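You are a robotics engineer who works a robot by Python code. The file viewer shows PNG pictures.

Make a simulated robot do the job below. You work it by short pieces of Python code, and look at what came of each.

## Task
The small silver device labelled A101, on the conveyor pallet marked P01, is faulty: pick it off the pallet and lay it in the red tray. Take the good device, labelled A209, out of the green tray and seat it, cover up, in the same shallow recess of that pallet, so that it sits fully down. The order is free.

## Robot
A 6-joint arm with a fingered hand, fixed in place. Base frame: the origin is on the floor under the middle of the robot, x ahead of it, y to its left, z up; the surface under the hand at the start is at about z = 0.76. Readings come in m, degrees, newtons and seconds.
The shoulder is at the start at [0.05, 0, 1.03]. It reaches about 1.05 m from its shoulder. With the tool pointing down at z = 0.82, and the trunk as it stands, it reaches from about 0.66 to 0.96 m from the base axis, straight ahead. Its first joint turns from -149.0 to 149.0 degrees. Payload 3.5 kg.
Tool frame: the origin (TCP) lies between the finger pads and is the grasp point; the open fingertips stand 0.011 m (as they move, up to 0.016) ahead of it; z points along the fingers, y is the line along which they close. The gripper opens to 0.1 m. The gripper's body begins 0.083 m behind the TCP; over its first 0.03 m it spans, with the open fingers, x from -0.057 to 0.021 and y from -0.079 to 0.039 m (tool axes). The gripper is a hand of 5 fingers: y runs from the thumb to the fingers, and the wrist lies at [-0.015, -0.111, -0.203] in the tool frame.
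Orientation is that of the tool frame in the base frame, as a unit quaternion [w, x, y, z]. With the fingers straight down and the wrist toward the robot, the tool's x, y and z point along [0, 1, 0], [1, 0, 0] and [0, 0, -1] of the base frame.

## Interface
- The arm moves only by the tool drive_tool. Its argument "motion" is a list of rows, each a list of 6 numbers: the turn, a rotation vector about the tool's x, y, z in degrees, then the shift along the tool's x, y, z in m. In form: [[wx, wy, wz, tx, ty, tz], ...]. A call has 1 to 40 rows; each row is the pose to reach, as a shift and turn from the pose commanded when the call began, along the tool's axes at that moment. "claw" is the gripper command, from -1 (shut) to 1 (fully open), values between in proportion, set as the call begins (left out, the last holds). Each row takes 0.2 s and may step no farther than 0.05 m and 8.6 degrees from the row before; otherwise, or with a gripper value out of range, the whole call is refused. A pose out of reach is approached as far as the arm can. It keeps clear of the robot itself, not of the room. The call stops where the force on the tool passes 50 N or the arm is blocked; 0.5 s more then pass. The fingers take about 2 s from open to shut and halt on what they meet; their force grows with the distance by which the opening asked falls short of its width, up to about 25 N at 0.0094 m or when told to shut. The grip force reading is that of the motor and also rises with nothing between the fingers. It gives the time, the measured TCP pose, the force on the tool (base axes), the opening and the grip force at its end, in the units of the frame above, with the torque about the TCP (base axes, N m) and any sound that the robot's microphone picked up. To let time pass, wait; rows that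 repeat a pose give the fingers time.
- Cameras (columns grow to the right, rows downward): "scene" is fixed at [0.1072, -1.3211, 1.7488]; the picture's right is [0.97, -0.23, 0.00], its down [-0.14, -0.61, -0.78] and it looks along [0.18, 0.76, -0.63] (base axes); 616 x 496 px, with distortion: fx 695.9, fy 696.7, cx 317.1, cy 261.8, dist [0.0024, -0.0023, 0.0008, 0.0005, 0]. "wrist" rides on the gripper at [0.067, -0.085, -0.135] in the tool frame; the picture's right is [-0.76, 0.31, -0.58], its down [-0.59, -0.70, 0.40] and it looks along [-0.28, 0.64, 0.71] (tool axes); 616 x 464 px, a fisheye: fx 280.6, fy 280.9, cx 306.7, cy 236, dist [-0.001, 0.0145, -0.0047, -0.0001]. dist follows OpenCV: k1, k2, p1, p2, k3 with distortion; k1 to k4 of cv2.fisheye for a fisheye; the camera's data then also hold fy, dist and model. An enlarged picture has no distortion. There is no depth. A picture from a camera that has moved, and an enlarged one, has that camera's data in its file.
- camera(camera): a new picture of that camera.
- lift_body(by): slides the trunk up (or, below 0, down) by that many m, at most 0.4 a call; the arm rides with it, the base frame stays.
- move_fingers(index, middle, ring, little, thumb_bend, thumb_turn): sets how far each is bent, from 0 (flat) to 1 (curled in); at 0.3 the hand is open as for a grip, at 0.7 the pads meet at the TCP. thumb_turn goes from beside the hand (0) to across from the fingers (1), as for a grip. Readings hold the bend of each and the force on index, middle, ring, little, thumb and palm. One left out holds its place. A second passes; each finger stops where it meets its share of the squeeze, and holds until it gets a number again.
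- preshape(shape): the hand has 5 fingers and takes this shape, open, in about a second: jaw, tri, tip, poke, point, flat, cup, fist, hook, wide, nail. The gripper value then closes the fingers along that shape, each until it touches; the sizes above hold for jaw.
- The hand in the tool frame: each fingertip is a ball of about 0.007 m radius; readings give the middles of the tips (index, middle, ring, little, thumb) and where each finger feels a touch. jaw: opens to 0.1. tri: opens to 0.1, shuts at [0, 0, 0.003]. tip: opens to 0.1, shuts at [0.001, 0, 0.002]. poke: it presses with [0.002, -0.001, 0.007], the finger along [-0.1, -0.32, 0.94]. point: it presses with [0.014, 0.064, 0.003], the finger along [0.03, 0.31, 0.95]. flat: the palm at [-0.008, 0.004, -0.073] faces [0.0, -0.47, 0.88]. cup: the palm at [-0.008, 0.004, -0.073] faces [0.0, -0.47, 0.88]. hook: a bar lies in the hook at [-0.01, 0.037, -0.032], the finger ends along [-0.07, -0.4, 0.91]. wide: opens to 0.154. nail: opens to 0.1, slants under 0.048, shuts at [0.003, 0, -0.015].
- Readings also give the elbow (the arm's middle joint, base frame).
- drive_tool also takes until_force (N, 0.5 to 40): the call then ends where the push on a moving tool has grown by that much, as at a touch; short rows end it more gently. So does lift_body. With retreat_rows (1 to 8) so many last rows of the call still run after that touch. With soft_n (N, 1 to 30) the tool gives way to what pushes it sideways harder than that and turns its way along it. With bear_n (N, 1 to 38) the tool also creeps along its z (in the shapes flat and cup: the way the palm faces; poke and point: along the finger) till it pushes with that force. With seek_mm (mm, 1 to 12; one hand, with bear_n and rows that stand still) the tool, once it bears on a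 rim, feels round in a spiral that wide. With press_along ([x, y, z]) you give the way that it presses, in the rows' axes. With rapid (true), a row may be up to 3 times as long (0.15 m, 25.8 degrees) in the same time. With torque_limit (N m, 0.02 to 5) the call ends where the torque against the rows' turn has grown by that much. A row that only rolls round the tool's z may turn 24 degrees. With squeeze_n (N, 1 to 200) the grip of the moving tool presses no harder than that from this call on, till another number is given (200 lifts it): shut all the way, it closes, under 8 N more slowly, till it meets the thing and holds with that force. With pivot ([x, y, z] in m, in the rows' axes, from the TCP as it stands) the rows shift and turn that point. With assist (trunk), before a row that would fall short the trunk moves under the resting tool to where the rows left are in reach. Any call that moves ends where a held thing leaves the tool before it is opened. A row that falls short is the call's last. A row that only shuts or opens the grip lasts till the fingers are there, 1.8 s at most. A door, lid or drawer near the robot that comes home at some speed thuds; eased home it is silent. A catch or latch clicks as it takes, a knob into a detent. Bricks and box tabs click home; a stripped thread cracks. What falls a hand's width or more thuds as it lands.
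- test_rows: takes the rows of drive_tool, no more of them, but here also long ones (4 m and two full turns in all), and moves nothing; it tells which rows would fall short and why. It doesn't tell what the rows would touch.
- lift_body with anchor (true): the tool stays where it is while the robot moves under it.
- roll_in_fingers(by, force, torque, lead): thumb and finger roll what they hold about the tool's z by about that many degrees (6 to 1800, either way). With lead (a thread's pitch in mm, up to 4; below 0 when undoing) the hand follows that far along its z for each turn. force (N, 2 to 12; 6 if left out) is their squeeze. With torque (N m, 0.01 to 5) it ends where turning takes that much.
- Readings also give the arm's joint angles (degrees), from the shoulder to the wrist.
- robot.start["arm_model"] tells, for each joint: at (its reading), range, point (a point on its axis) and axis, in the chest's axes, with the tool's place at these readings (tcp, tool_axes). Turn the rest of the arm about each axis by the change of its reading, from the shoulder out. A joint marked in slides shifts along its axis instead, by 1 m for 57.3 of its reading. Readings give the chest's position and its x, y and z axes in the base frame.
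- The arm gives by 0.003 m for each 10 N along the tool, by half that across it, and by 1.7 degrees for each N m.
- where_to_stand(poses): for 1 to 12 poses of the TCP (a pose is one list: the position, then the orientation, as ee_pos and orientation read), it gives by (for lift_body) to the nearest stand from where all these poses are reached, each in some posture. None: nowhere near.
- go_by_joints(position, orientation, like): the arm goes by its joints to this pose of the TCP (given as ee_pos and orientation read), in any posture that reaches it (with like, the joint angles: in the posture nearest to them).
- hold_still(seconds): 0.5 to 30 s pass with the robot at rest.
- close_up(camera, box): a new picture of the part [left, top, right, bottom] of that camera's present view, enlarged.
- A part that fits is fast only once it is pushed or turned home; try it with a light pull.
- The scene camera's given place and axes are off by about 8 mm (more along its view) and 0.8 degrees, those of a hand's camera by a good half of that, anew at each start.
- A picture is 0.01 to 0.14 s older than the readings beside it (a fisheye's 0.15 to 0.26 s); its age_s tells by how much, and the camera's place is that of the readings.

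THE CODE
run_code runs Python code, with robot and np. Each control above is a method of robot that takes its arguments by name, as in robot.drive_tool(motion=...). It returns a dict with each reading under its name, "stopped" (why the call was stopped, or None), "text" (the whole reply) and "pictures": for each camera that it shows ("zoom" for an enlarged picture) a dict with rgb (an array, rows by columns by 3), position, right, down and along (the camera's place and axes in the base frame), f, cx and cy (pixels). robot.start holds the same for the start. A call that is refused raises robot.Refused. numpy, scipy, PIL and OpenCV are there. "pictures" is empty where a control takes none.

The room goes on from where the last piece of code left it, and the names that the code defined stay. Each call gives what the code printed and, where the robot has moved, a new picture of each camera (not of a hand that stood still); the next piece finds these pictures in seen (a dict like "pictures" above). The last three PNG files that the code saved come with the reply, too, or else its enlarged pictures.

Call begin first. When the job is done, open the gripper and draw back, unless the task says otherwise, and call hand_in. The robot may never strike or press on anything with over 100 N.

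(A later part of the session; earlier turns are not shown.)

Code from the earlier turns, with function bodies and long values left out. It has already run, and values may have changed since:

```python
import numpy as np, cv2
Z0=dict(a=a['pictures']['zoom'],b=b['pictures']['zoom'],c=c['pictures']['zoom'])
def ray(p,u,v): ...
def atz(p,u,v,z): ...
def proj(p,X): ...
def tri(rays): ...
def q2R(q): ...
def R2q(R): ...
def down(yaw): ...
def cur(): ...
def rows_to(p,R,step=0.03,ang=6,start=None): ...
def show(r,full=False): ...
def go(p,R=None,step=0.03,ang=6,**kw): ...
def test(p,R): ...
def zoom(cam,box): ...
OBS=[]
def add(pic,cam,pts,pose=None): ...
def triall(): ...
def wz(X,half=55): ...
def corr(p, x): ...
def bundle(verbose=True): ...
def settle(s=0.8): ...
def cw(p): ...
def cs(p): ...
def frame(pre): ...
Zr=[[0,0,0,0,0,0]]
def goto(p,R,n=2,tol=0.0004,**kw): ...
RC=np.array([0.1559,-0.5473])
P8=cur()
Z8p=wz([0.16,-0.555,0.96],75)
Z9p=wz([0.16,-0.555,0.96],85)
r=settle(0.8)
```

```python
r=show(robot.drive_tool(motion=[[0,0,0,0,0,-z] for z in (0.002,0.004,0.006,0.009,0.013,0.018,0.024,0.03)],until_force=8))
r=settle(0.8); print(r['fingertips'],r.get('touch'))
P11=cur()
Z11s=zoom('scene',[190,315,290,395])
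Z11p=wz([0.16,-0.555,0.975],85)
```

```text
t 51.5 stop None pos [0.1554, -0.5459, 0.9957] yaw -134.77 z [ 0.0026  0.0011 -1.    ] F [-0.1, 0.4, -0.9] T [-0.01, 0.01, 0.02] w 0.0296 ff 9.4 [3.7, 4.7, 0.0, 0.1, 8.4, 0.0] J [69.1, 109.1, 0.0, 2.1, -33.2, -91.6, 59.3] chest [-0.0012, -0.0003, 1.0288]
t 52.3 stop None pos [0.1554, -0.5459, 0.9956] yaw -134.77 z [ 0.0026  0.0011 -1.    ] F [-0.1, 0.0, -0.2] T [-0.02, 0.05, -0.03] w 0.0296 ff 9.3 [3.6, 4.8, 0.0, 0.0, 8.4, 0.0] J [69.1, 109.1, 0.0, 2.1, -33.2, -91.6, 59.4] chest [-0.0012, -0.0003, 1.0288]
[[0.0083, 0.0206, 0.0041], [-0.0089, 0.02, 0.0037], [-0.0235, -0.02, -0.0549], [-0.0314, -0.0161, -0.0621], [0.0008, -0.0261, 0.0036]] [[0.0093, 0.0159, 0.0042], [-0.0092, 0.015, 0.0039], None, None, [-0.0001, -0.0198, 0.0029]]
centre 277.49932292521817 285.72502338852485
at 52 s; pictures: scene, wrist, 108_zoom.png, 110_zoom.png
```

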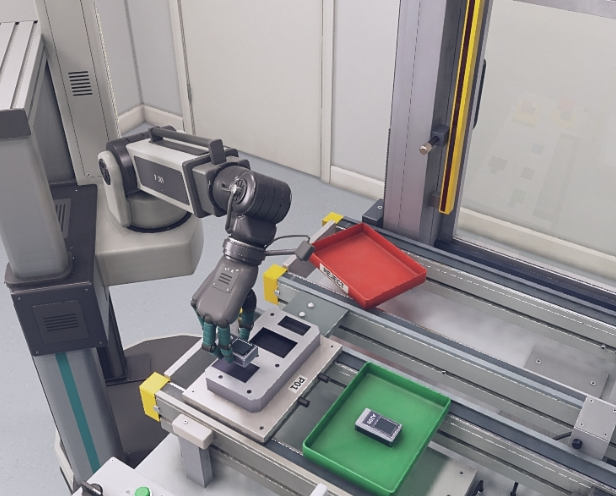

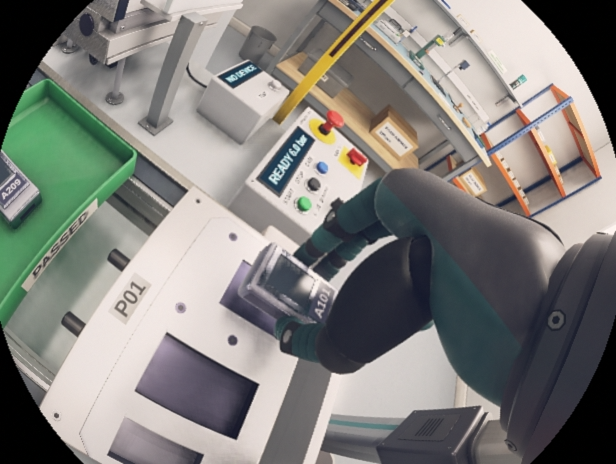

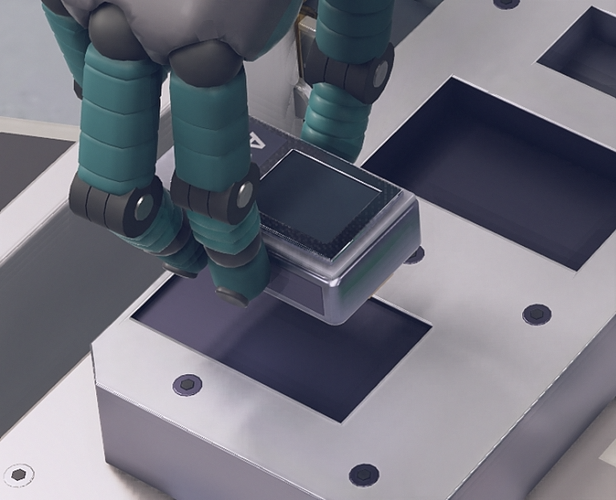

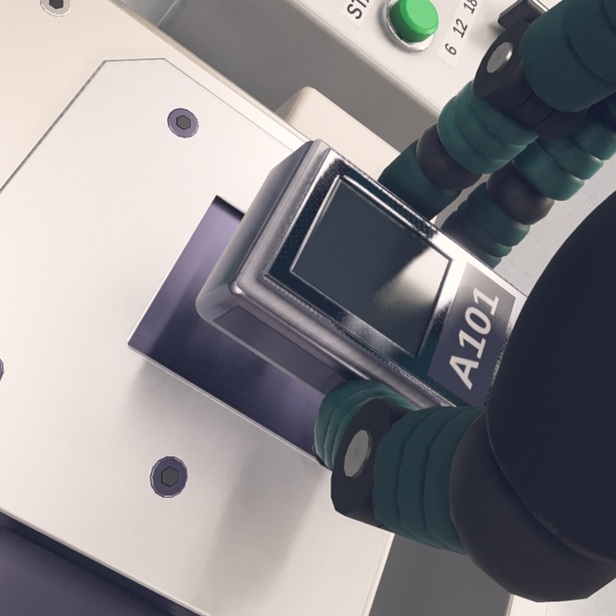

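```python
add(Z11p,'w',dict(s1=(169,477),s4=(183,122.5),rTL=(127,345),rTR=(217,195)),P11)
add(Z11s,'s',dict(rTL=(433,326),rTR=(341,423),rBR=(130,316),s2=(537,314.5),s3=(187.5,384.5),s4=(363.5,475)))
go([0.16,-0.55,1.04],down(-135),step=0.015)
test([0.36,-0.56,1.04],down(-60))
go([0.36,-0.56,1.04],down(-60),step=0.02,ang=4)
print(robot.where_to_stand(poses=[[0.44,-0.30,0.915]+R2q(down(0)),[0.44,-0.30,1.02]+R2q(down(0)),[0.36,-0.56,1.04]+R2q(down(-60))])['text'])
```

```text
t 53.3 stop None pos [0.1587, -0.5502, 1.0407] yaw -135.18 z [-0.0048  0.0042 -1.    ] F [0.0, 0.6, -0.8] T [-0.02, -0.03, -0.04] w 0.0296 ff 8.8 [3.6, 5.0, 0.0, 0.0, 8.5, 0.0] J [68.6, 113.3, 0.0, 3.5, -34.1, -95.7, 57.6] chest [-0.0012, -0.0002, 1.0288]
every row is in reach
fingertips at the last pose, as now bent (base frame): [[0.377, -0.575, 1.036], [0.362, -0.583, 1.036], [0.33, -0.555, 1.095], [0.324, -0.562, 1.103], [0.347, -0.538, 1.036]]
t 57.6 stop None pos [0.3587, -0.5597, 1.0416] yaw -59.73 z [-0.0053 -0.0035 -1.    ] F [-0.6, -0.2, -0.1] T [0.0, -0.01, 0.04] w 0.0296 ff 9.5 [3.5, 5.0, 0.1, 0.0, 8.5, 0.1] J [62.7, 112.0, 0.0, 5.1, 1.5, -74.9, -2.8] chest [-0.0009, -0.0003, 1.0288]
by: -0.2
at 58 s; pictures: scene, wrist
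```

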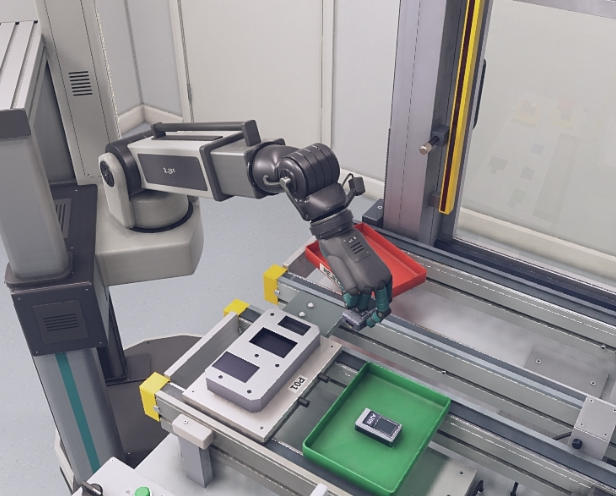

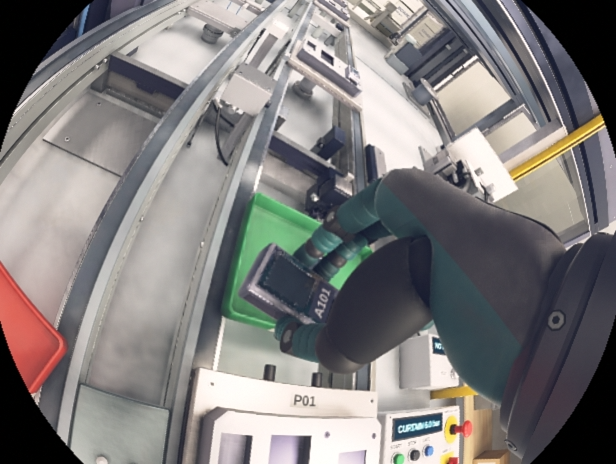

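```python
r=show(robot.lift_body(by=-0.17,anchor=True))
settle(0.5)
test([0.435,-0.305,1.0],down(0))
test([0.435,-0.305,0.912],down(0))
```

```text
t 60.6 stop None pos [0.3588, -0.5595, 1.0416] yaw -59.98 z [-0.0009 -0.0044 -1.    ] F [0.6, 0.3, -0.4] T [-0.02, 0.01, 0.02] w 0.0296 ff 8.6 [3.5, 5.0, 0.1, 0.0, 8.5, 0.0] J [62.7, 125.8, 0.0, 9.8, 1.4, -88.7, -2.3] chest [-0.0008, -0.0008, 0.8621]
t 61.2 stop None pos [0.3588, -0.5595, 1.0412] yaw -59.98 z [-0.0009 -0.0044 -1.    ] F [0.5, -0.6, 0.6] T [0.03, 0.03, 0.0] w 0.0297 ff 8.9 [3.5, 5.2, 0.0, 0.0, 8.5, 0.0] J [62.7, 125.8, 0.0, 9.8, 1.4, -88.6, -2.3] chest [-0.0008, -0.0008, 0.8621]
every row is in reach
fingertips at the last pose, as now bent (base frame): [[0.456, -0.296, 0.995], [0.455, -0.314, 0.995], [0.415, -0.328, 1.054], [0.418, -0.337, 1.062], [0.409, -0.305, 0.996]]
every row is in reach
fingertips at the last pose, as now bent (base frame): [[0.456, -0.296, 0.907], [0.455, -0.314, 0.907], [0.415, -0.328, 0.966], [0.418, -0.337, 0.974], [0.409, -0.305, 0.908]]
at 61 s; pictures: scene, wrist
```

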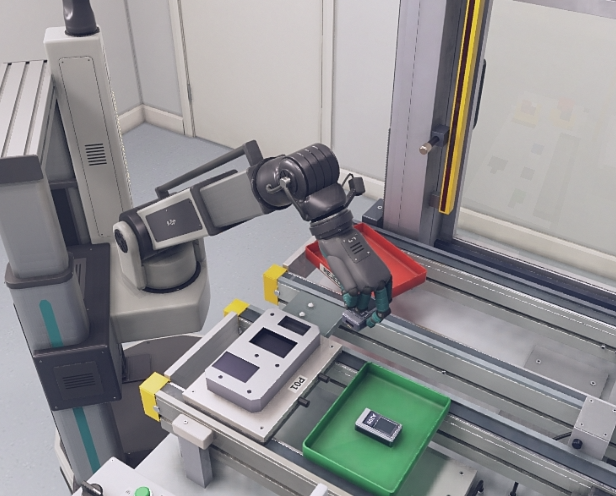

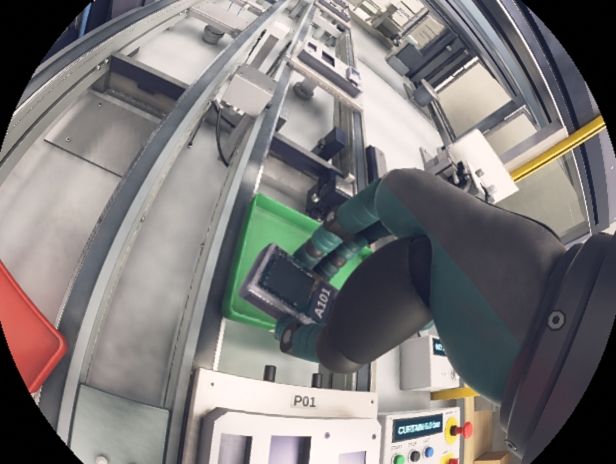

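```python
go([0.41,-0.42,1.02],down(0),step=0.02,ang=4)
go([0.435,-0.303,0.99],down(0),step=0.015,ang=4)
settle(0.6)
Z12s=zoom('scene',[280,180,450,320])
```

```text
t 64.6 stop None pos [0.4104, -0.4199, 1.0194] yaw -0.16 z [ 0.0014 -0.0014 -1.    ] F [-1.0, 0.0, -1.6] T [-0.03, 0.04, 0.01] w 0.03 ff 9.5 [3.7, 4.7, 0.1, 0.0, 8.4, 0.0] J [60.0, 125.7, 0.0, 7.8, 32.2, -102.6, -46.2] chest [-0.0008, -0.0007, 0.8621]
t 67.0 stop None pos [0.4343, -0.301, 0.9883] yaw 0.16 z [ 0.0056  0.0057 -1.    ] F [0.4, -0.2, 0.0] T [0.01, 0.0, -0.01] w 0.03 ff 9.1 [3.6, 4.7, 0.1, 0.1, 8.4, 0.1] J [49.3, 128.1, 0.0, 3.0, 28.1, -100.6, -37.3] chest [-0.0007, -0.0005, 0.8621]
t 67.6 stop None pos [0.4343, -0.3011, 0.9882] yaw 0.24 z [ 0.0056  0.0057 -1.    ] F [-0.4, 0.4, -0.4] T [0.03, 0.03, -0.01] w 0.03 ff 9.0 [3.8, 4.7, 0.0, 0.1, 8.4, 0.0] J [49.4, 128.1, 0.0, 3.0, 28.2, -100.6, -37.3] chest [-0.0007, -0.0005, 0.8621]
at 68 s; pictures: scene, wrist, 125_zoom.png
```

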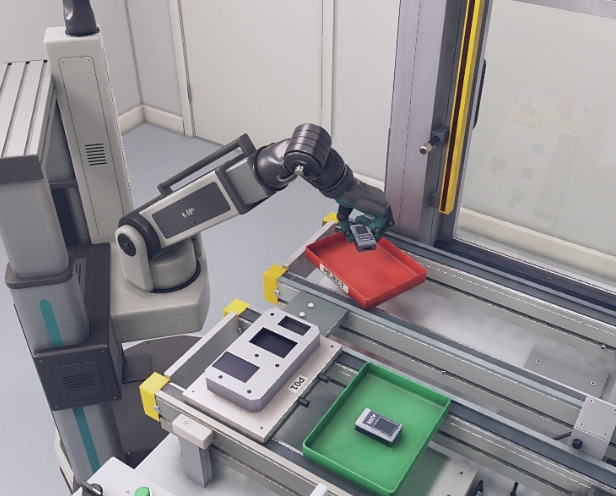

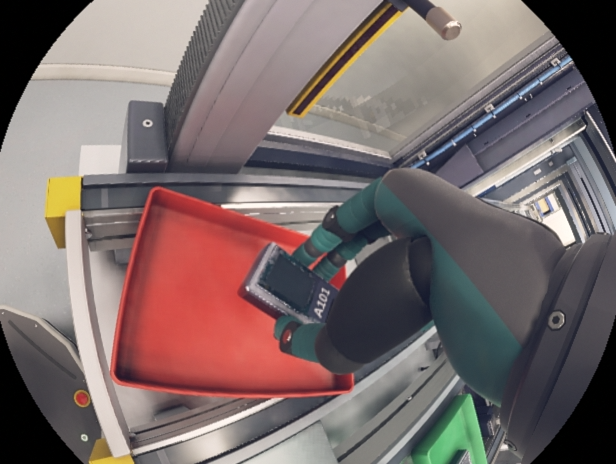

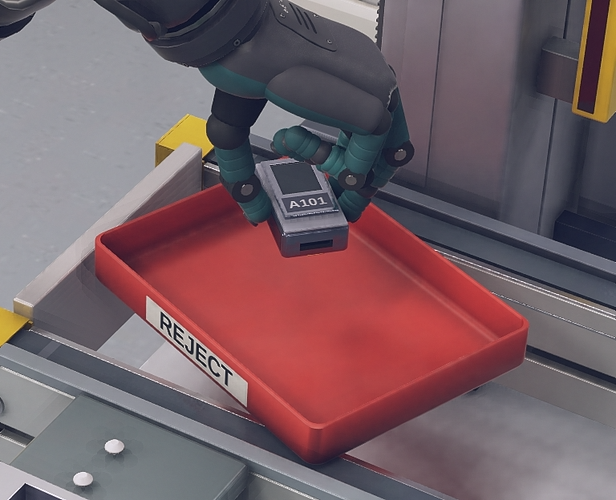

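```python
W=cw(seen['wrist'])
cs4=[atz(W,u,v,0.931) for u,v in [(154,187),(112,381),(354,392)]]; print(cs4,(cs4[0]+cs4[2])/2)
go([0.44,-0.295,0.942],down(0),step=0.008,until_force=4); settle(0.5)
r=show(robot.drive_tool(motion=[[0,0,0,0,0,0.0015*i] for i in range(1,20)],until_force=1.8))
r=settle(0.6); print(r.get('mean force'),r.get('touch'))
Z13s=zoom('scene',[290,200,440,320])
```

```text
[array([ 0.4665, -0.1776,  0.931 ]), array([ 0.3344, -0.2332,  0.931 ]), array([ 0.4081, -0.4119,  0.931 ])] [ 0.4373 -0.2947  0.931 ]
t 69.8 stop None pos [0.4395, -0.2964, 0.9434] yaw 0.32 z [-0.0042 -0.0014 -1.    ] F [0.4, -0.6, 0.0] T [0.0, -0.02, 0.0] w 0.0294 ff 8.9 [4.3, 4.2, 0.1, 0.1, 8.4, 0.1] J [47.9, 124.3, 0.0, 1.5, 26.7, -96.9, -38.4] chest [-0.0007, -0.0004, 0.8621]
t 70.3 stop None pos [0.4394, -0.2964, 0.9435] yaw 0.32 z [-0.0042 -0.0014 -1.    ] F [0.6, 0.9, -0.9] T [0.02, 0.01, 0.02] w 0.0297 ff 8.6 [4.2, 4.4, 0.0, 0.1, 8.7, 0.1] J [47.9, 124.3, 0.0, 1.5, 26.7, -96.9, -38.4] chest [-0.0007, -0.0004, 0.8621]
t 74.6 stop stopped in row 19: the force on the tool changed by as much as was asked; the commanded pose now lies on the row's line, as far along as the tool got pos [0.4393, -0.297, 0.9194] yaw 0.32 z [-0.0014 -0.0014 -1.    ] F [0.8, 0.2, 0.8] T [0.02, -0.04, 0.0] w 0.0294 ff 9.0 [4.2, 4.1, 0.0, 0.0, 8.3, 0.0] J [48.2, 121.7, 0.0, 0.8, 26.7, -94.8, -39.7] chest [-0.0008, -0.0004, 0.8621]
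t 75.2 stop None pos [0.4393, -0.297, 0.9194] yaw 0.32 z [-0.0014 -0.0014 -1.    ] F [-0.1, -0.1, 0.2] T [-0.01, -0.05, 0.0] w 0.0294 ff 8.4 [4.3, 4.1, 0.0, 0.0, 8.3, 0.1] J [48.2, 121.7, 0.0, 0.8, 26.7, -94.8, -39.7] chest [-0.0007, -0.0004, 0.8621]
[0.41, 0.2, 0.99] [[0.0087, 0.016, 0.0039], [-0.0087, 0.0143, 0.0038], None, None, [0.0006, -0.0197, 0.0026]]
at 75 s; pictures: scene, wrist, 131_zoom.png
```

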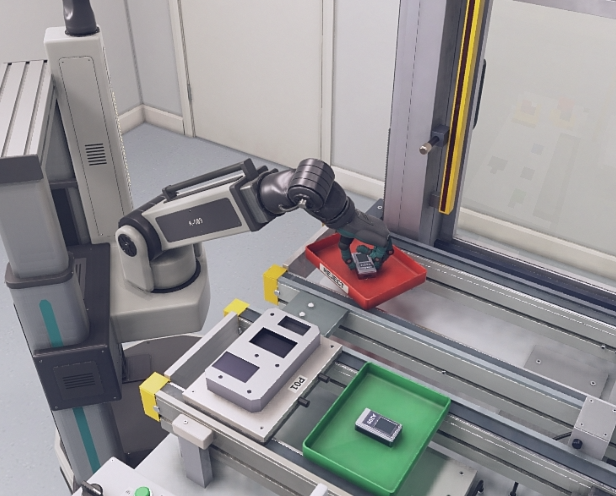

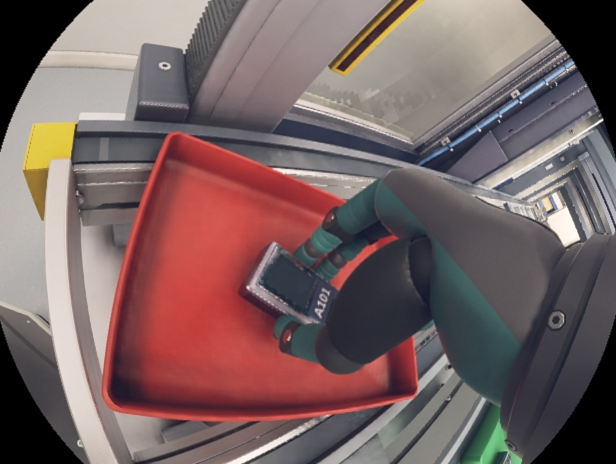

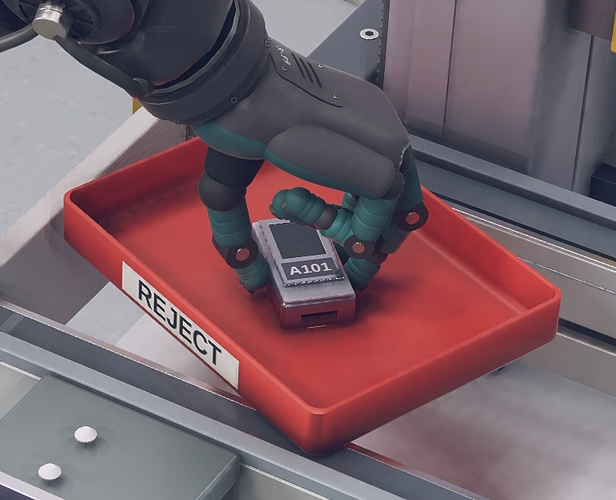

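```python
r=show(robot.drive_tool(motion=Zr*3,claw=0.1))
r=show(robot.drive_tool(motion=[[0,0,0,0,0,-z] for z in (0.004,0.01,0.02,0.03,0.045,0.06,0.075,0.09)]))
settle(0.6)
Z14s=zoom('scene',[290,200,440,320])
```

```text
t 77.1 stop None pos [0.4391, -0.297, 0.9192] yaw 0.32 z [-0.0042 -0.0014 -1.    ] F [-0.3, 1.0, 0.3] T [0.01, -0.04, -0.02] w 0.0557 ff 0.1 [0.0, 0.0, 0.0, 0.0, 0.1, 0.0] J [48.2, 121.7, 0.0, 0.8, 26.7, -94.8, -39.7] chest [-0.0007, -0.0004, 0.8621]
t 79.8 stop None pos [0.4409, -0.2972, 1.009] yaw 0.32 z [-0.0042 -0.0014 -1.    ] F [0.6, 0.1, 0.0] T [0.01, 0.01, -0.02] w 0.0557 ff 0.0 [0.0, 0.0, 0.1, 0.0, 0.1, 0.1] J [48.0, 129.8, 0.0, 3.9, 27.1, -101.9, -35.9] chest [-0.0007, -0.0005, 0.8621]
t 80.4 stop None pos [0.4413, -0.2969, 1.0097] yaw 0.32 z [-0.0042 -0.0014 -1.    ] F [0.8, 0.2, -0.2] T [-0.01, -0.04, -0.01] w 0.0557 ff 0.1 [0.0, 0.0, 0.0, 0.1, 0.1, 0.0] J [47.9, 129.8, 0.0, 3.9, 27.0, -101.9, -35.8] chest [-0.0007, -0.0004, 0.8621]
at 80 s; pictures: scene, wrist, 136_zoom.png
```

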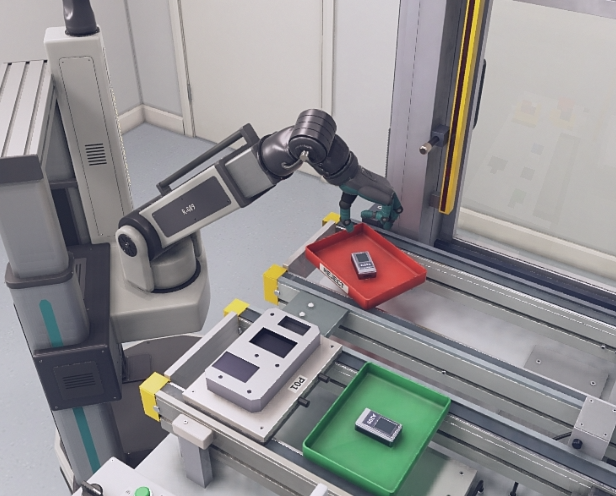

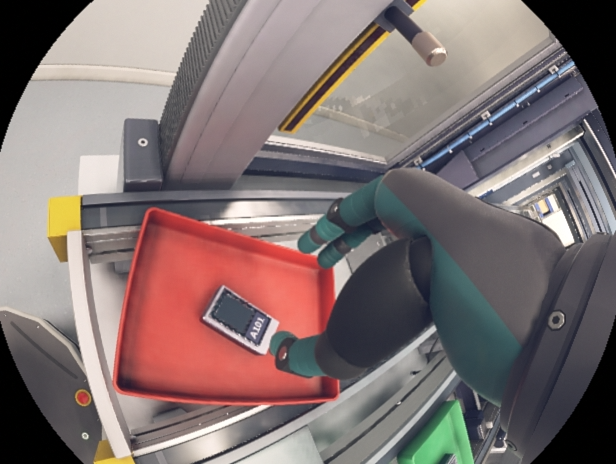

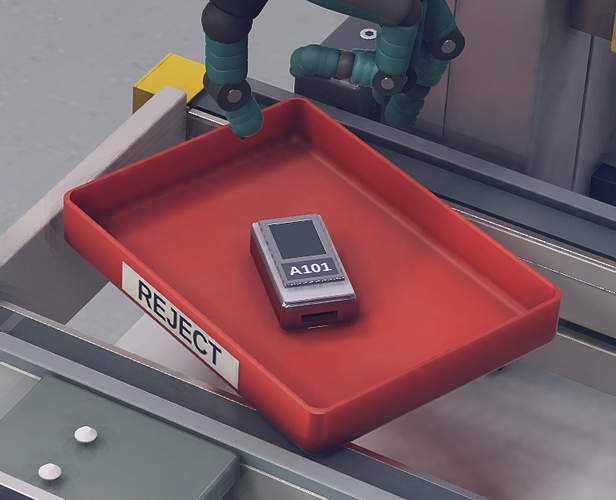

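```python
go([0.41,-0.42,1.025],down(0),step=0.02,ang=4)
go([0.36,-0.56,1.04],down(-60),step=0.02,ang=5)
r=show(robot.lift_body(by=0.168,anchor=True))
go([0.17,-0.545,1.04],down(-125),step=0.02,ang=5); settle()
P15=cur()
Z15p=wz([0.156,-0.547,0.953],65)
Z15s=zoom('scene',[195,335,285,405])
```

```text
t 82.3 stop None pos [0.4093, -0.4188, 1.025] yaw -0.16 z [-0.0028  0.     -1.    ] F [-0.5, 0.2, -0.3] T [0.03, 0.01, 0.0] w 0.0557 ff 0.2 [0.0, 0.0, 0.1, 0.0, 0.1, 0.1] J [60.1, 126.1, 0.0, 8.0, 32.2, -103.2, -45.9] chest [-0.0008, -0.0006, 0.8621]
t 85.2 stop None pos [0.3562, -0.562, 1.0389] yaw -59.87 z [ 0.0035 -0.0053 -1.    ] F [-0.2, 0.0, 0.2] T [0.01, -0.02, 0.06] w 0.0557 ff 0.0 [0.0, 0.1, 0.1, 0.0, 0.0, 0.0] J [63.1, 125.6, 0.0, 9.8, 1.9, -88.3, -2.6] chest [-0.0008, -0.0008, 0.8621]
t 88.2 stop None pos [0.3568, -0.5624, 1.0382] yaw -60.34 z [ 0.0035 -0.0053 -1.    ] F [-0.1, 0.5, -0.5] T [-0.01, -0.01, 0.04] w 0.0557 ff 0.1 [0.0, 0.1, 0.1, 0.1, 0.0, 0.0] J [62.9, 111.9, 0.0, 5.2, 1.7, -74.6, -2.5] chest [-0.0013, 0.0005, 1.0289]
t 91.2 stop None pos [0.17, -0.5471, 1.0426] yaw -124.91 z [ 0.0031  0.0032 -1.    ] F [0.2, 0.4, 0.3] T [-0.05, -0.01, 0.01] w 0.0557 ff 0.1 [0.0, 0.0, 0.0, 0.1, 0.0, 0.0] J [68.9, 114.4, 0.0, 2.7, -29.8, -91.4, 49.1] chest [-0.0015, 0.0005, 1.0289]
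t 92.0 stop None pos [0.1702, -0.5466, 1.0422] yaw -124.91 z [-0.0032  0.0031 -1.    ] F [-0.1, 0.7, 0.4] T [0.01, 0.02, 0.03] w 0.0557 ff 0.0 [0.1, 0.1, 0.1, 0.1, 0.0, 0.0] J [68.8, 114.3, 0.0, 2.6, -30.1, -91.5, 48.9] chest [-0.0015, 0.0005, 1.0289]
centre 259.4325435050614 311.87972088675906
at 92 s; pictures: scene, wrist, 144_zoom.png, 145_zoom.png
```

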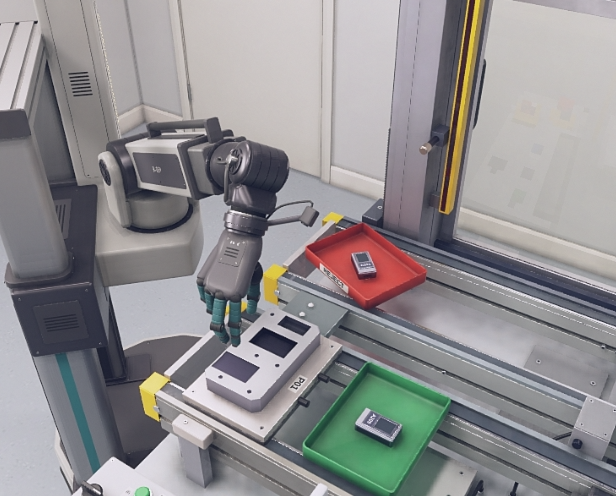

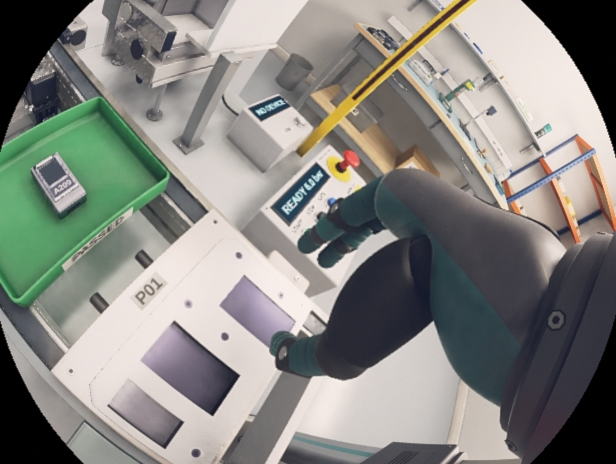

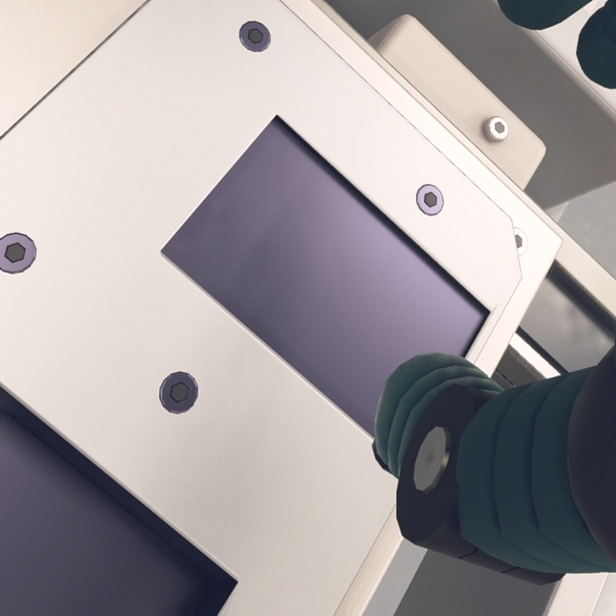

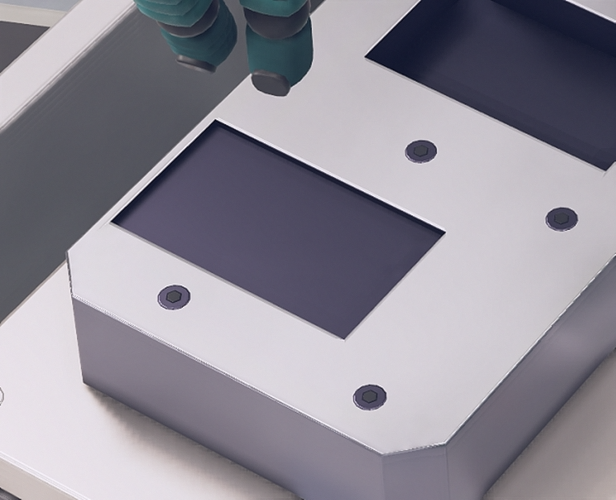

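```python
add(Z15p,'w',dict(s1=(178.5,392.5),s2=(15,253),s3=(430,199.5),s4=(255,36),rTL=(160.5,251),rTR=(276.5,115),rBR=(490,313)),P15)
add(Z15s,'s',dict(s1=(420.5,151),s2=(561,218.5),s3=(174,297),s4=(370,397),rTL=(446,233),rTR=(344,339),rBR=(110,222),rBL=(216,119)))
OBS[:]=[o for o in OBS if not(o[0]=='rBR' and o[1] is Z0['c'])]
CW,CS,PT=bundle()
zn=np.mean([PT[k][2] for k in ('s1','s2','s3','s4','rTL','rTR')])
PT['rBL']=atz(cs(Z15s),216,119,zn)
cr=frame('r'); ca=frame('a'); cg=frame('g')
off=cr-ca; print('recess centre - A101 screen centre',off)
go([0.35,-0.675,1.03],down(-135),step=0.02,ang=5)
GC=cg[:2]+off[:2]; print(GC)
go(np.r_[GC,0.96],down(-135),step=0.012); settle()
P16=cur()
Z16g=wz(cg,75)
```

```text
rms px 0.6921609480544982 max 2.4441413896761333
wrist [0.1372 0.068  0.6397] [ 1.0408 -0.5713  1.5092] sd [0.1277 0.112  0.1051] [2.1456 1.5635 2.6364]
scene [ 0.9312  0.1072 -0.5038] [-2.6505 -6.8859  0.8418]
views [[-0.0643  0.0514 -0.0451  0.3814  0.3676 -0.0317]
 [-0.0212  0.0152 -0.0232 -0.0723  0.1487  0.1508]
 [ 0.0628 -0.0367  0.0626 -0.3264 -0.2424  0.075 ]
 [-0.0406  0.02    0.0015  0.1239  0.2    -0.172 ]
 [ 0.0023  0.0464 -0.024   0.4185 -0.0121 -0.0748]
 [-0.0319  0.0103  0.0075  0.0956  0.1956  0.1348]
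 [ 0.0405 -0.0245  0.     -0.1194 -0.2793 -0.013 ]
 [ 0.0556 -0.0805  0.0351 -0.4955 -0.3813 -0.0607]]
gBL [ 0.3573 -0.6698  0.9264] [0.5504 0.5354 3.6824]
gTL [ 0.3768 -0.6892  0.9265] [0.5705 0.558  3.6816]
gTR [ 0.3612 -0.7044  0.9265] [0.5816 0.5661 3.6771]
gBR [ 0.342  -0.6852  0.9264] [0.5608 0.5436 3.678 ]
aBL [ 0.1616 -0.5375  0.9721] [0.5578 0.4913 3.709 ]
aTL [ 0.1812 -0.5568  0.9719] [0.5272 0.4819 3.696 ]
aTR [ 0.1658 -0.5717  0.9716] [0.5446 0.4989 3.6844]
aBR [ 0.1465 -0.5524  0.972 ] [0.5695 0.5051 3.6964]
s1 [ 0.1918 -0.5305  0.9542] [0.5224 0.4746 3.7424]
s2 [ 0.22   -0.5587  0.9542] [0.495  0.4664 3.7158]
s3 [ 0.1304 -0.5636  0.9541] [0.5686 0.5289 3.7028]
s4 [ 0.1691 -0.6024  0.954 ] [0.5312 0.5095 3.6768]
rTL [ 0.1934 -0.5569  0.954 ] [0.5105 0.4749 3.7138]
rTR [ 0.1661 -0.5843  0.954 ] [0.5324 0.5019 3.6885]
rBR [ 0.1188 -0.5369  0.9537] [0.5945 0.5681 3.7338]
r c [ 0.1562 -0.5469  0.9539] len 0.06679214549073549 0.03879267695085986 yaw u -45.15178397926284 yaw v -135.1293043175127
a c [ 0.1638 -0.5546  0.9719] len 0.02740955784854788 0.021374162791054786 yaw u -44.78671012246603 yaw v -135.65578800446482
g c [ 0.3593 -0.6871  0.9265] len 0.02735666334443248 0.02178294547705965 yaw u -44.9020835583532 yaw v -135.3114495169062
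recess centre - A101 screen centre [-0.0075  0.0077 -0.0179]
t 95.4 stop None pos [0.3525, -0.6742, 1.0322] yaw -135.03 z [-0.0011  0.0026 -1.    ] F [-0.7, 0.3, 0.1] T [-0.03, 0.02, -0.01] w 0.0557 ff 0.1 [0.1, 0.0, 0.0, 0.1, 0.1, 0.0] J [57.6, 106.6, 0.0, 14.0, -36.2, -95.9, 70.2] chest [-0.001, 0.0002, 1.0289]
[ 0.3518 -0.6795]
t 97.3 stop None pos [0.3505, -0.6785, 0.9572] yaw -135.03 z [-0.0011  0.0026 -1.    ] F [0.4, -0.2, 0.2] T [-0.03, 0.0, 0.0] w 0.0557 ff 0.0 [0.1, 0.1, 0.1, 0.0, 0.0, 0.0] J [57.9, 100.8, 0.0, 13.0, -35.9, -91.0, 73.3] chest [-0.001, 0.0002, 1.0289]
t 98.1 stop None pos [0.3506, -0.6786, 0.9577] yaw -135.03 z [-0.0011  0.0026 -1.    ] F [-0.6, -0.3, -0.2] T [-0.01, -0.03, 0.01] w 0.0557 ff 0.1 [0.0, 0.0, 0.1, 0.1, 0.0, 0.1] J [57.9, 100.8, 0.0, 13.1, -35.9, -91.0, 73.3] chest [-0.001, 0.0002, 1.0289]
centre 264.1419131903026 292.78630472361266
at 98 s; pictures: scene, wrist, 151_zoom.png
```

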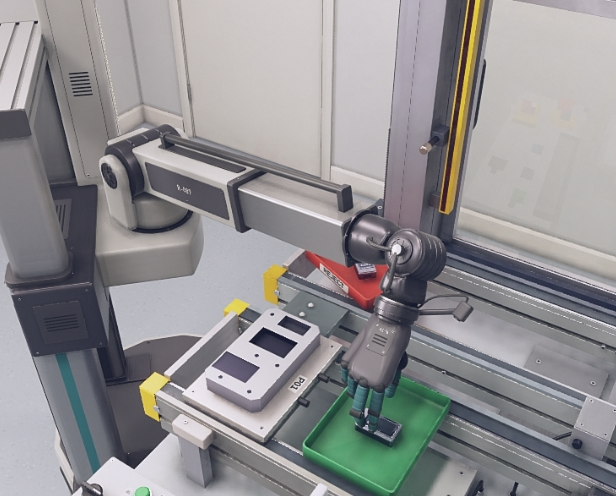

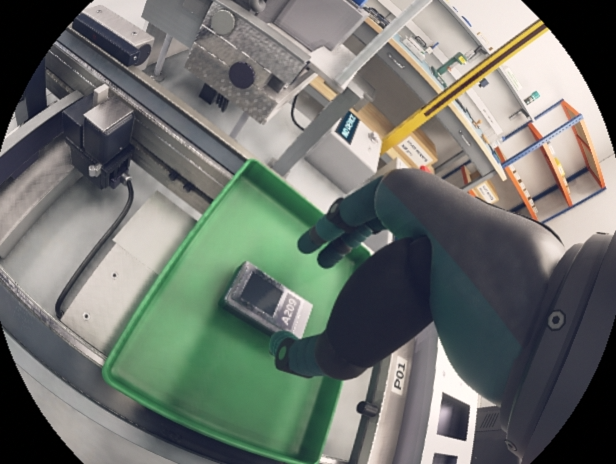

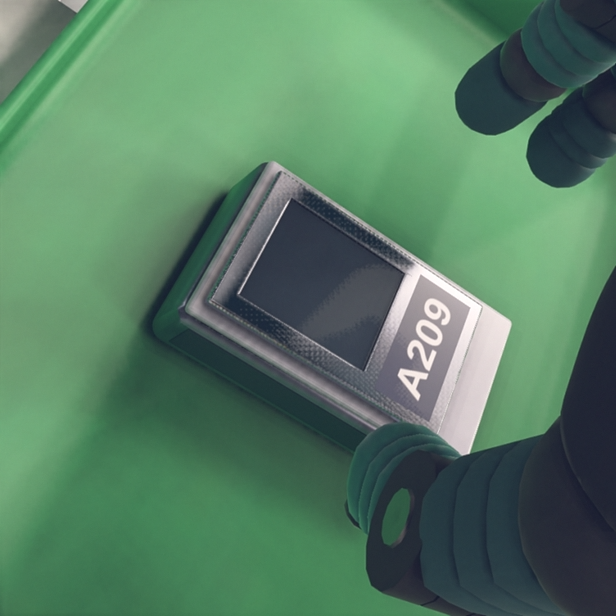

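```python
add(Z16g,'w',dict(gTL=(237,294),gTR=(290,198),gBR=(406,273),gBL=(364,372)),P16)
print([atz(cw(Z16g),u,v,cg[2])-PT[k] for k,(u,v) in dict(gTL=(237,294),gTR=(290,198),gBR=(406,273),gBL=(364,372)).items()])
TG=np.r_[GC+0.001*np.array([-.707,-.707]),0.9205]
go(TG+[0,0,0.008],down(-135),step=0.005,until_force=3); settle(0.5)
go(TG,down(-135),step=0.003,until_force=3); settle(0.5)
Z17s=zoom('scene',[335,380,425,455])
Z17g=wz(cg,85)
```

```text
[array([-0.0001, -0.0007, -0.0001]), array([ 0.0003, -0.0004, -0.0001]), array([-0.0003, -0.0004,  0.0001]), array([-0.0002, -0.0006,  0.0001])]
t 99.8 stop None pos [0.3513, -0.6807, 0.9281] yaw -135.03 z [-0.0011  0.0026 -1.    ] F [0.1, 0.2, -0.8] T [0.02, -0.01, 0.01] w 0.0557 ff 0.1 [0.0, 0.1, 0.0, 0.1, 0.0, 0.1] J [57.9, 98.4, 0.0, 12.8, -35.9, -89.1, 74.7] chest [-0.0011, 0.0002, 1.0289]
t 100.3 stop None pos [0.3514, -0.6807, 0.9283] yaw -135.03 z [-0.0011  0.0026 -1.    ] F [0.5, -0.8, -0.1] T [0.0, 0.02, 0.04] w 0.0557 ff 0.0 [0.1, 0.1, 0.1, 0.0, 0.0, 0.0] J [57.9, 98.4, 0.0, 12.8, -35.9, -89.1, 74.7] chest [-0.001, 0.0002, 1.0289]
t 101.2 stop None pos [0.3507, -0.6793, 0.9214] yaw -135.03 z [ 0.0014 -0.0071 -1.    ] F [0.8, -0.6, 0.3] T [-0.01, -0.01, 0.03] w 0.0557 ff 0.0 [0.0, 0.1, 0.1, 0.0, 0.0, 0.1] J [57.9, 97.8, 0.0, 12.7, -36.2, -88.3, 75.3] chest [-0.0011, 0.0002, 1.0289]
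t 101.7 stop None pos [0.3507, -0.6792, 0.9215] yaw -135.03 z [-0.0004 -0.0063 -1.    ] F [-0.5, 0.3, -0.4] T [-0.05, 0.01, 0.01] w 0.0557 ff 0.0 [0.0, 0.0, 0.0, 0.1, 0.1, 0.1] J [57.9, 97.8, 0.0, 12.7, -36.2, -88.3, 75.3] chest [-0.001, 0.0002, 1.0289]
centre 294.6545804229278 280.0180899164286
at 102 s; pictures: scene, wrist, 157_zoom.png, 159_zoom.png
```

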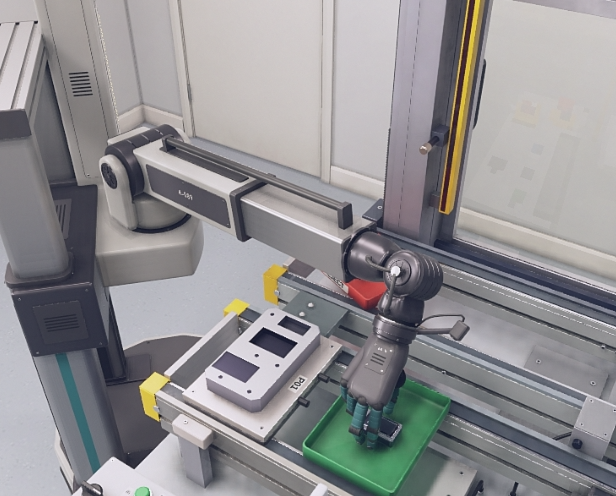

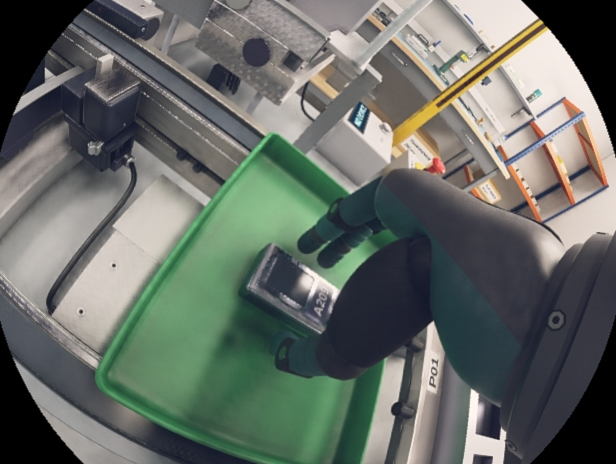

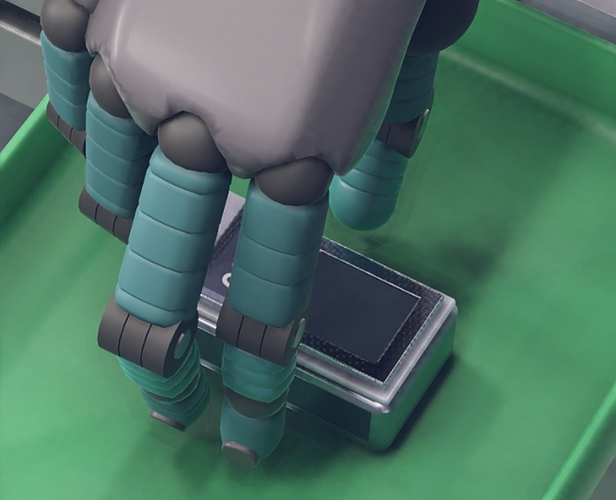

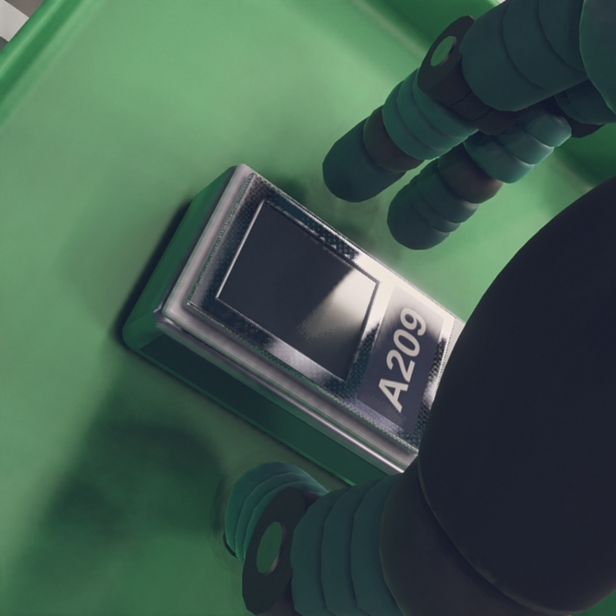

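```python
r=show(robot.drive_tool(motion=[[0,0,0,0,0,0.0012]]*2)); settle(0.5)
r=show(robot.drive_tool(motion=Zr*3,claw=-1,squeeze_n=9))
r=settle(0.8); print(r['fingertips'],r.get('touch'))
PG2=cur()
Z18g=wz(cg,85)
r=show(robot.drive_tool(motion=[[0,0,0,0,0,-z] for z in (0.002,0.005,0.009,0.014,0.02,0.03,0.04,0.05)],until_force=8))
r=settle(0.8); print(r['fingertips'],r.get('touch'))
P19=cur()
Z19w=zoom('wrist',[205,195,375,365])
Z19s=zoom('scene',[335,360,425,435])
```

```text
t 102.1 stop None pos [0.3491, -0.6798, 0.9199] yaw -135.03 z [-0.0004 -0.0063 -1.    ] F [-1.0, 0.7, 0.1] T [-0.02, 0.0, -0.01] w 0.0557 ff 0.1 [0.0, 0.0, 0.1, 0.0, 0.1, 0.0] J [57.9, 97.7, 0.0, 12.7, -36.2, -88.2, 75.3] chest [-0.001, 0.0002, 1.0289]
t 102.6 stop None pos [0.3491, -0.6797, 0.9199] yaw -135.03 z [-0.0004 -0.0063 -1.    ] F [0.5, -1.3, -0.3] T [0.02, 0.0, 0.02] w 0.0557 ff 0.1 [0.1, 0.0, 0.0, 0.0, 0.0, 0.1] J [57.9, 97.7, 0.0, 12.7, -36.2, -88.2, 75.3] chest [-0.001, 0.0002, 1.0289]
t 104.7 stop None pos [0.349, -0.6797, 0.9199] yaw -135.03 z [-0.0004 -0.0063 -1.    ] F [0.5, -0.3, 0.6] T [0.01, 0.02, -0.01] w 0.0289 ff 9.4 [4.4, 4.4, 0.1, 0.1, 8.7, 0.0] J [57.9, 97.7, 0.0, 12.7, -36.2, -88.2, 75.3] chest [-0.001, 0.0002, 1.0289]
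t 105.5 stop None pos [0.349, -0.6798, 0.9201] yaw -135.03 z [-0.0004 -0.0063 -1.    ] F [-0.5, -0.7, 0.6] T [-0.02, 0.02, -0.02] w 0.0266 ff 8.8 [5.7, 4.2, 0.1, 0.0, 9.7, 0.1] J [57.9, 97.7, 0.0, 12.7, -36.2, -88.2, 75.3] chest [-0.0011, 0.0002, 1.0289]
[[0.0102, 0.0171, 0.0041], [-0.0087, 0.0173, 0.0042], [-0.023, -0.0195, -0.0532], [-0.031, -0.017, -0.0617], [0.0006, -0.0286, 0.0034]] [[0.0086, 0.0113, 0.0043], [-0.0088, 0.0119, 0.0043], None, None, [0.0, -0.0243, 0.0037]]
centre 296.29035918729255 279.36605666169396
t 107.4 stop stopped in row 6: the held thing left the tool; the commanded pose is now the measured one pos [0.3502, -0.6799, 0.9413] yaw -135.03 z [-0.0004 -0.0063 -1.    ] F [-0.1, 0.8, -0.8] T [0.0, -0.04, 0.04] w 0.0114 ff 0.2 [0.0, 0.1, 0.1, 0.0, 0.1, 0.1] J [57.9, 99.4, 0.0, 12.9, -36.2, -89.6, 74.3] chest [-0.001, 0.0002, 1.0289]
t 108.2 stop None pos [0.3502, -0.6799, 0.9413] yaw -135.03 z [-0.0004 -0.0063 -1.    ] F [0.0, -0.4, -0.4] T [0.0, 0.0, -0.01] w 0.0001 ff 3.2 [0.0, 0.0, 0.1, 0.1, 0.0, 0.0] J [57.9, 99.4, 0.0, 12.9, -36.2, -89.6, 74.3] chest [-0.001, 0.0002, 1.0289]
[[0.0085, 0.0054, 0.0017], [-0.0089, 0.0039, 0.0043], [-0.0237, -0.0154, -0.0404], [-0.0329, -0.0165, -0.0488], [-0.0005, -0.0056, 0.0029]] None
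at 108 s; pictures: scene, wrist, 166_zoom.png, 169_zoom.png, 170_zoom.png
```

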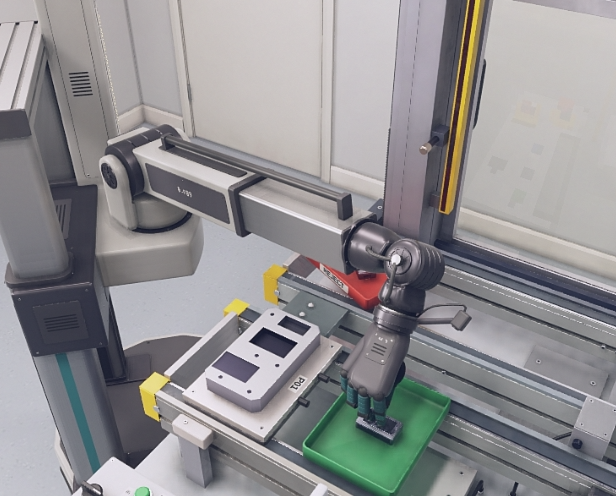

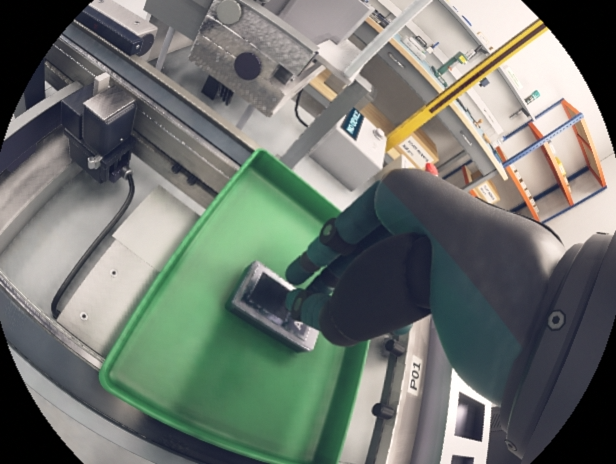

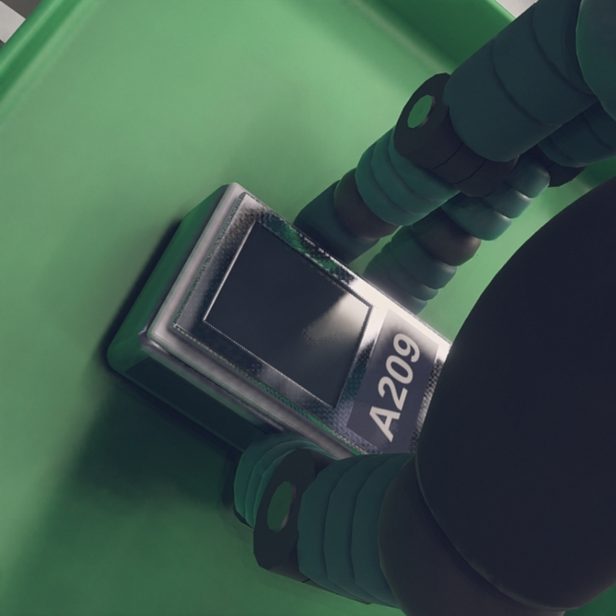

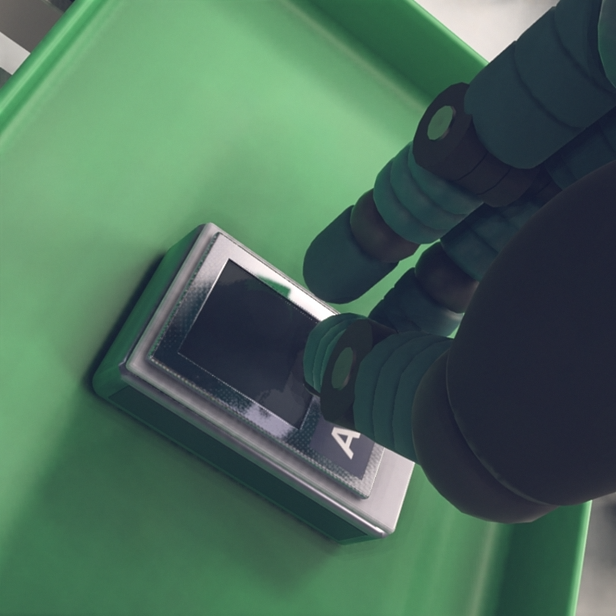

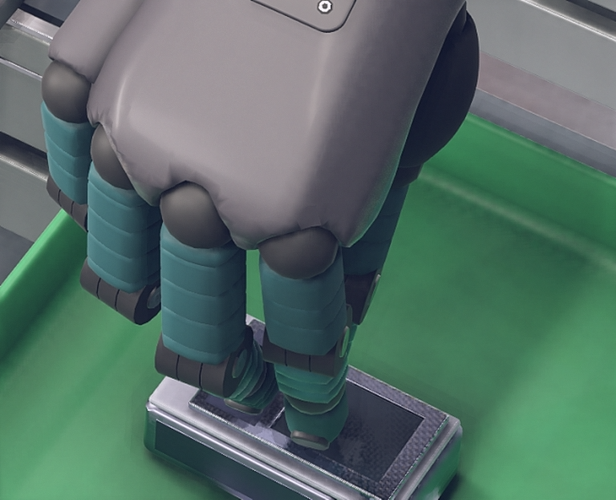

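```python
r=show(robot.drive_tool(motion=[[0,0,0,0,0,-z] for z in (0.005,0.012,0.02)]))
r=show(robot.drive_tool(motion=Zr*3,claw=0.1,squeeze_n=200))
settle()
P20=cur()
Z20g=wz(cg,75)
Z20s=zoom('scene',[335,380,425,455])
def dev(pic,pts,z):
    P=[atz(pic,u,v,z) for u,v in pts]; TL,TR,BR,BL=P
    c=sum(P)/4; u=(TL+TR-BL-BR)/2; v=(TR+BR-TL-BL)/2
    print('c',c,'len %.4f %.4f'%(np.linalg.norm(u),np.linalg.norm(v)),'yaw u %.2f v %.2f'%(np.degrees(np.arctan2(u[1],u[0])),np.degrees(np.arctan2(v[1],v[0]))))
    return c,u/np.linalg.norm(u)
dev(cw(Z18g),[(203,320),(257,220),(372,306),(335,408)],cg[2])
```

```text
t 109.3 stop None pos [0.35, -0.6802, 0.9618] yaw -135.03 z [ 0.0014 -0.0071 -1.    ] F [-0.8, 0.2, -0.6] T [-0.02, 0.02, 0.03] w 0.0003 ff 9.0 [0.1, 0.0, 0.1, 0.0, 0.0, 0.0] J [57.9, 101.1, 0.0, 13.1, -36.2, -90.9, 73.2] chest [-0.001, 0.0002, 1.0289]
t 110.8 stop None pos [0.35, -0.6802, 0.9616] yaw -135.03 z [-0.0004 -0.0063 -1.    ] F [-0.5, -0.1, -0.8] T [0.0, 0.0, -0.01] w 0.0551 ff 0.1 [0.1, 0.0, 0.0, 0.0, 0.0, 0.0] J [57.9, 101.1, 0.0, 13.1, -36.2, -90.9, 73.3] chest [-0.001, 0.0002, 1.0289]
t 111.7 stop None pos [0.35, -0.6802, 0.9616] yaw -135.03 z [-0.0004 -0.0063 -1.    ] F [0.2, 0.3, -0.6] T [0.0, -0.02, 0.0] w 0.0551 ff 0.1 [0.1, 0.1, 0.0, 0.0, 0.0, 0.1] J [57.9, 101.1, 0.0, 13.1, -36.2, -90.9, 73.3] chest [-0.001, 0.0002, 1.0289]
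centre 260.99048115620207 296.8200589986451
c [ 0.3636 -0.685   0.9265] len 0.0272 0.0215 yaw u -46.45 v -136.75
at 112 s; pictures: scene, wrist, 176_zoom.png, 177_zoom.png
```

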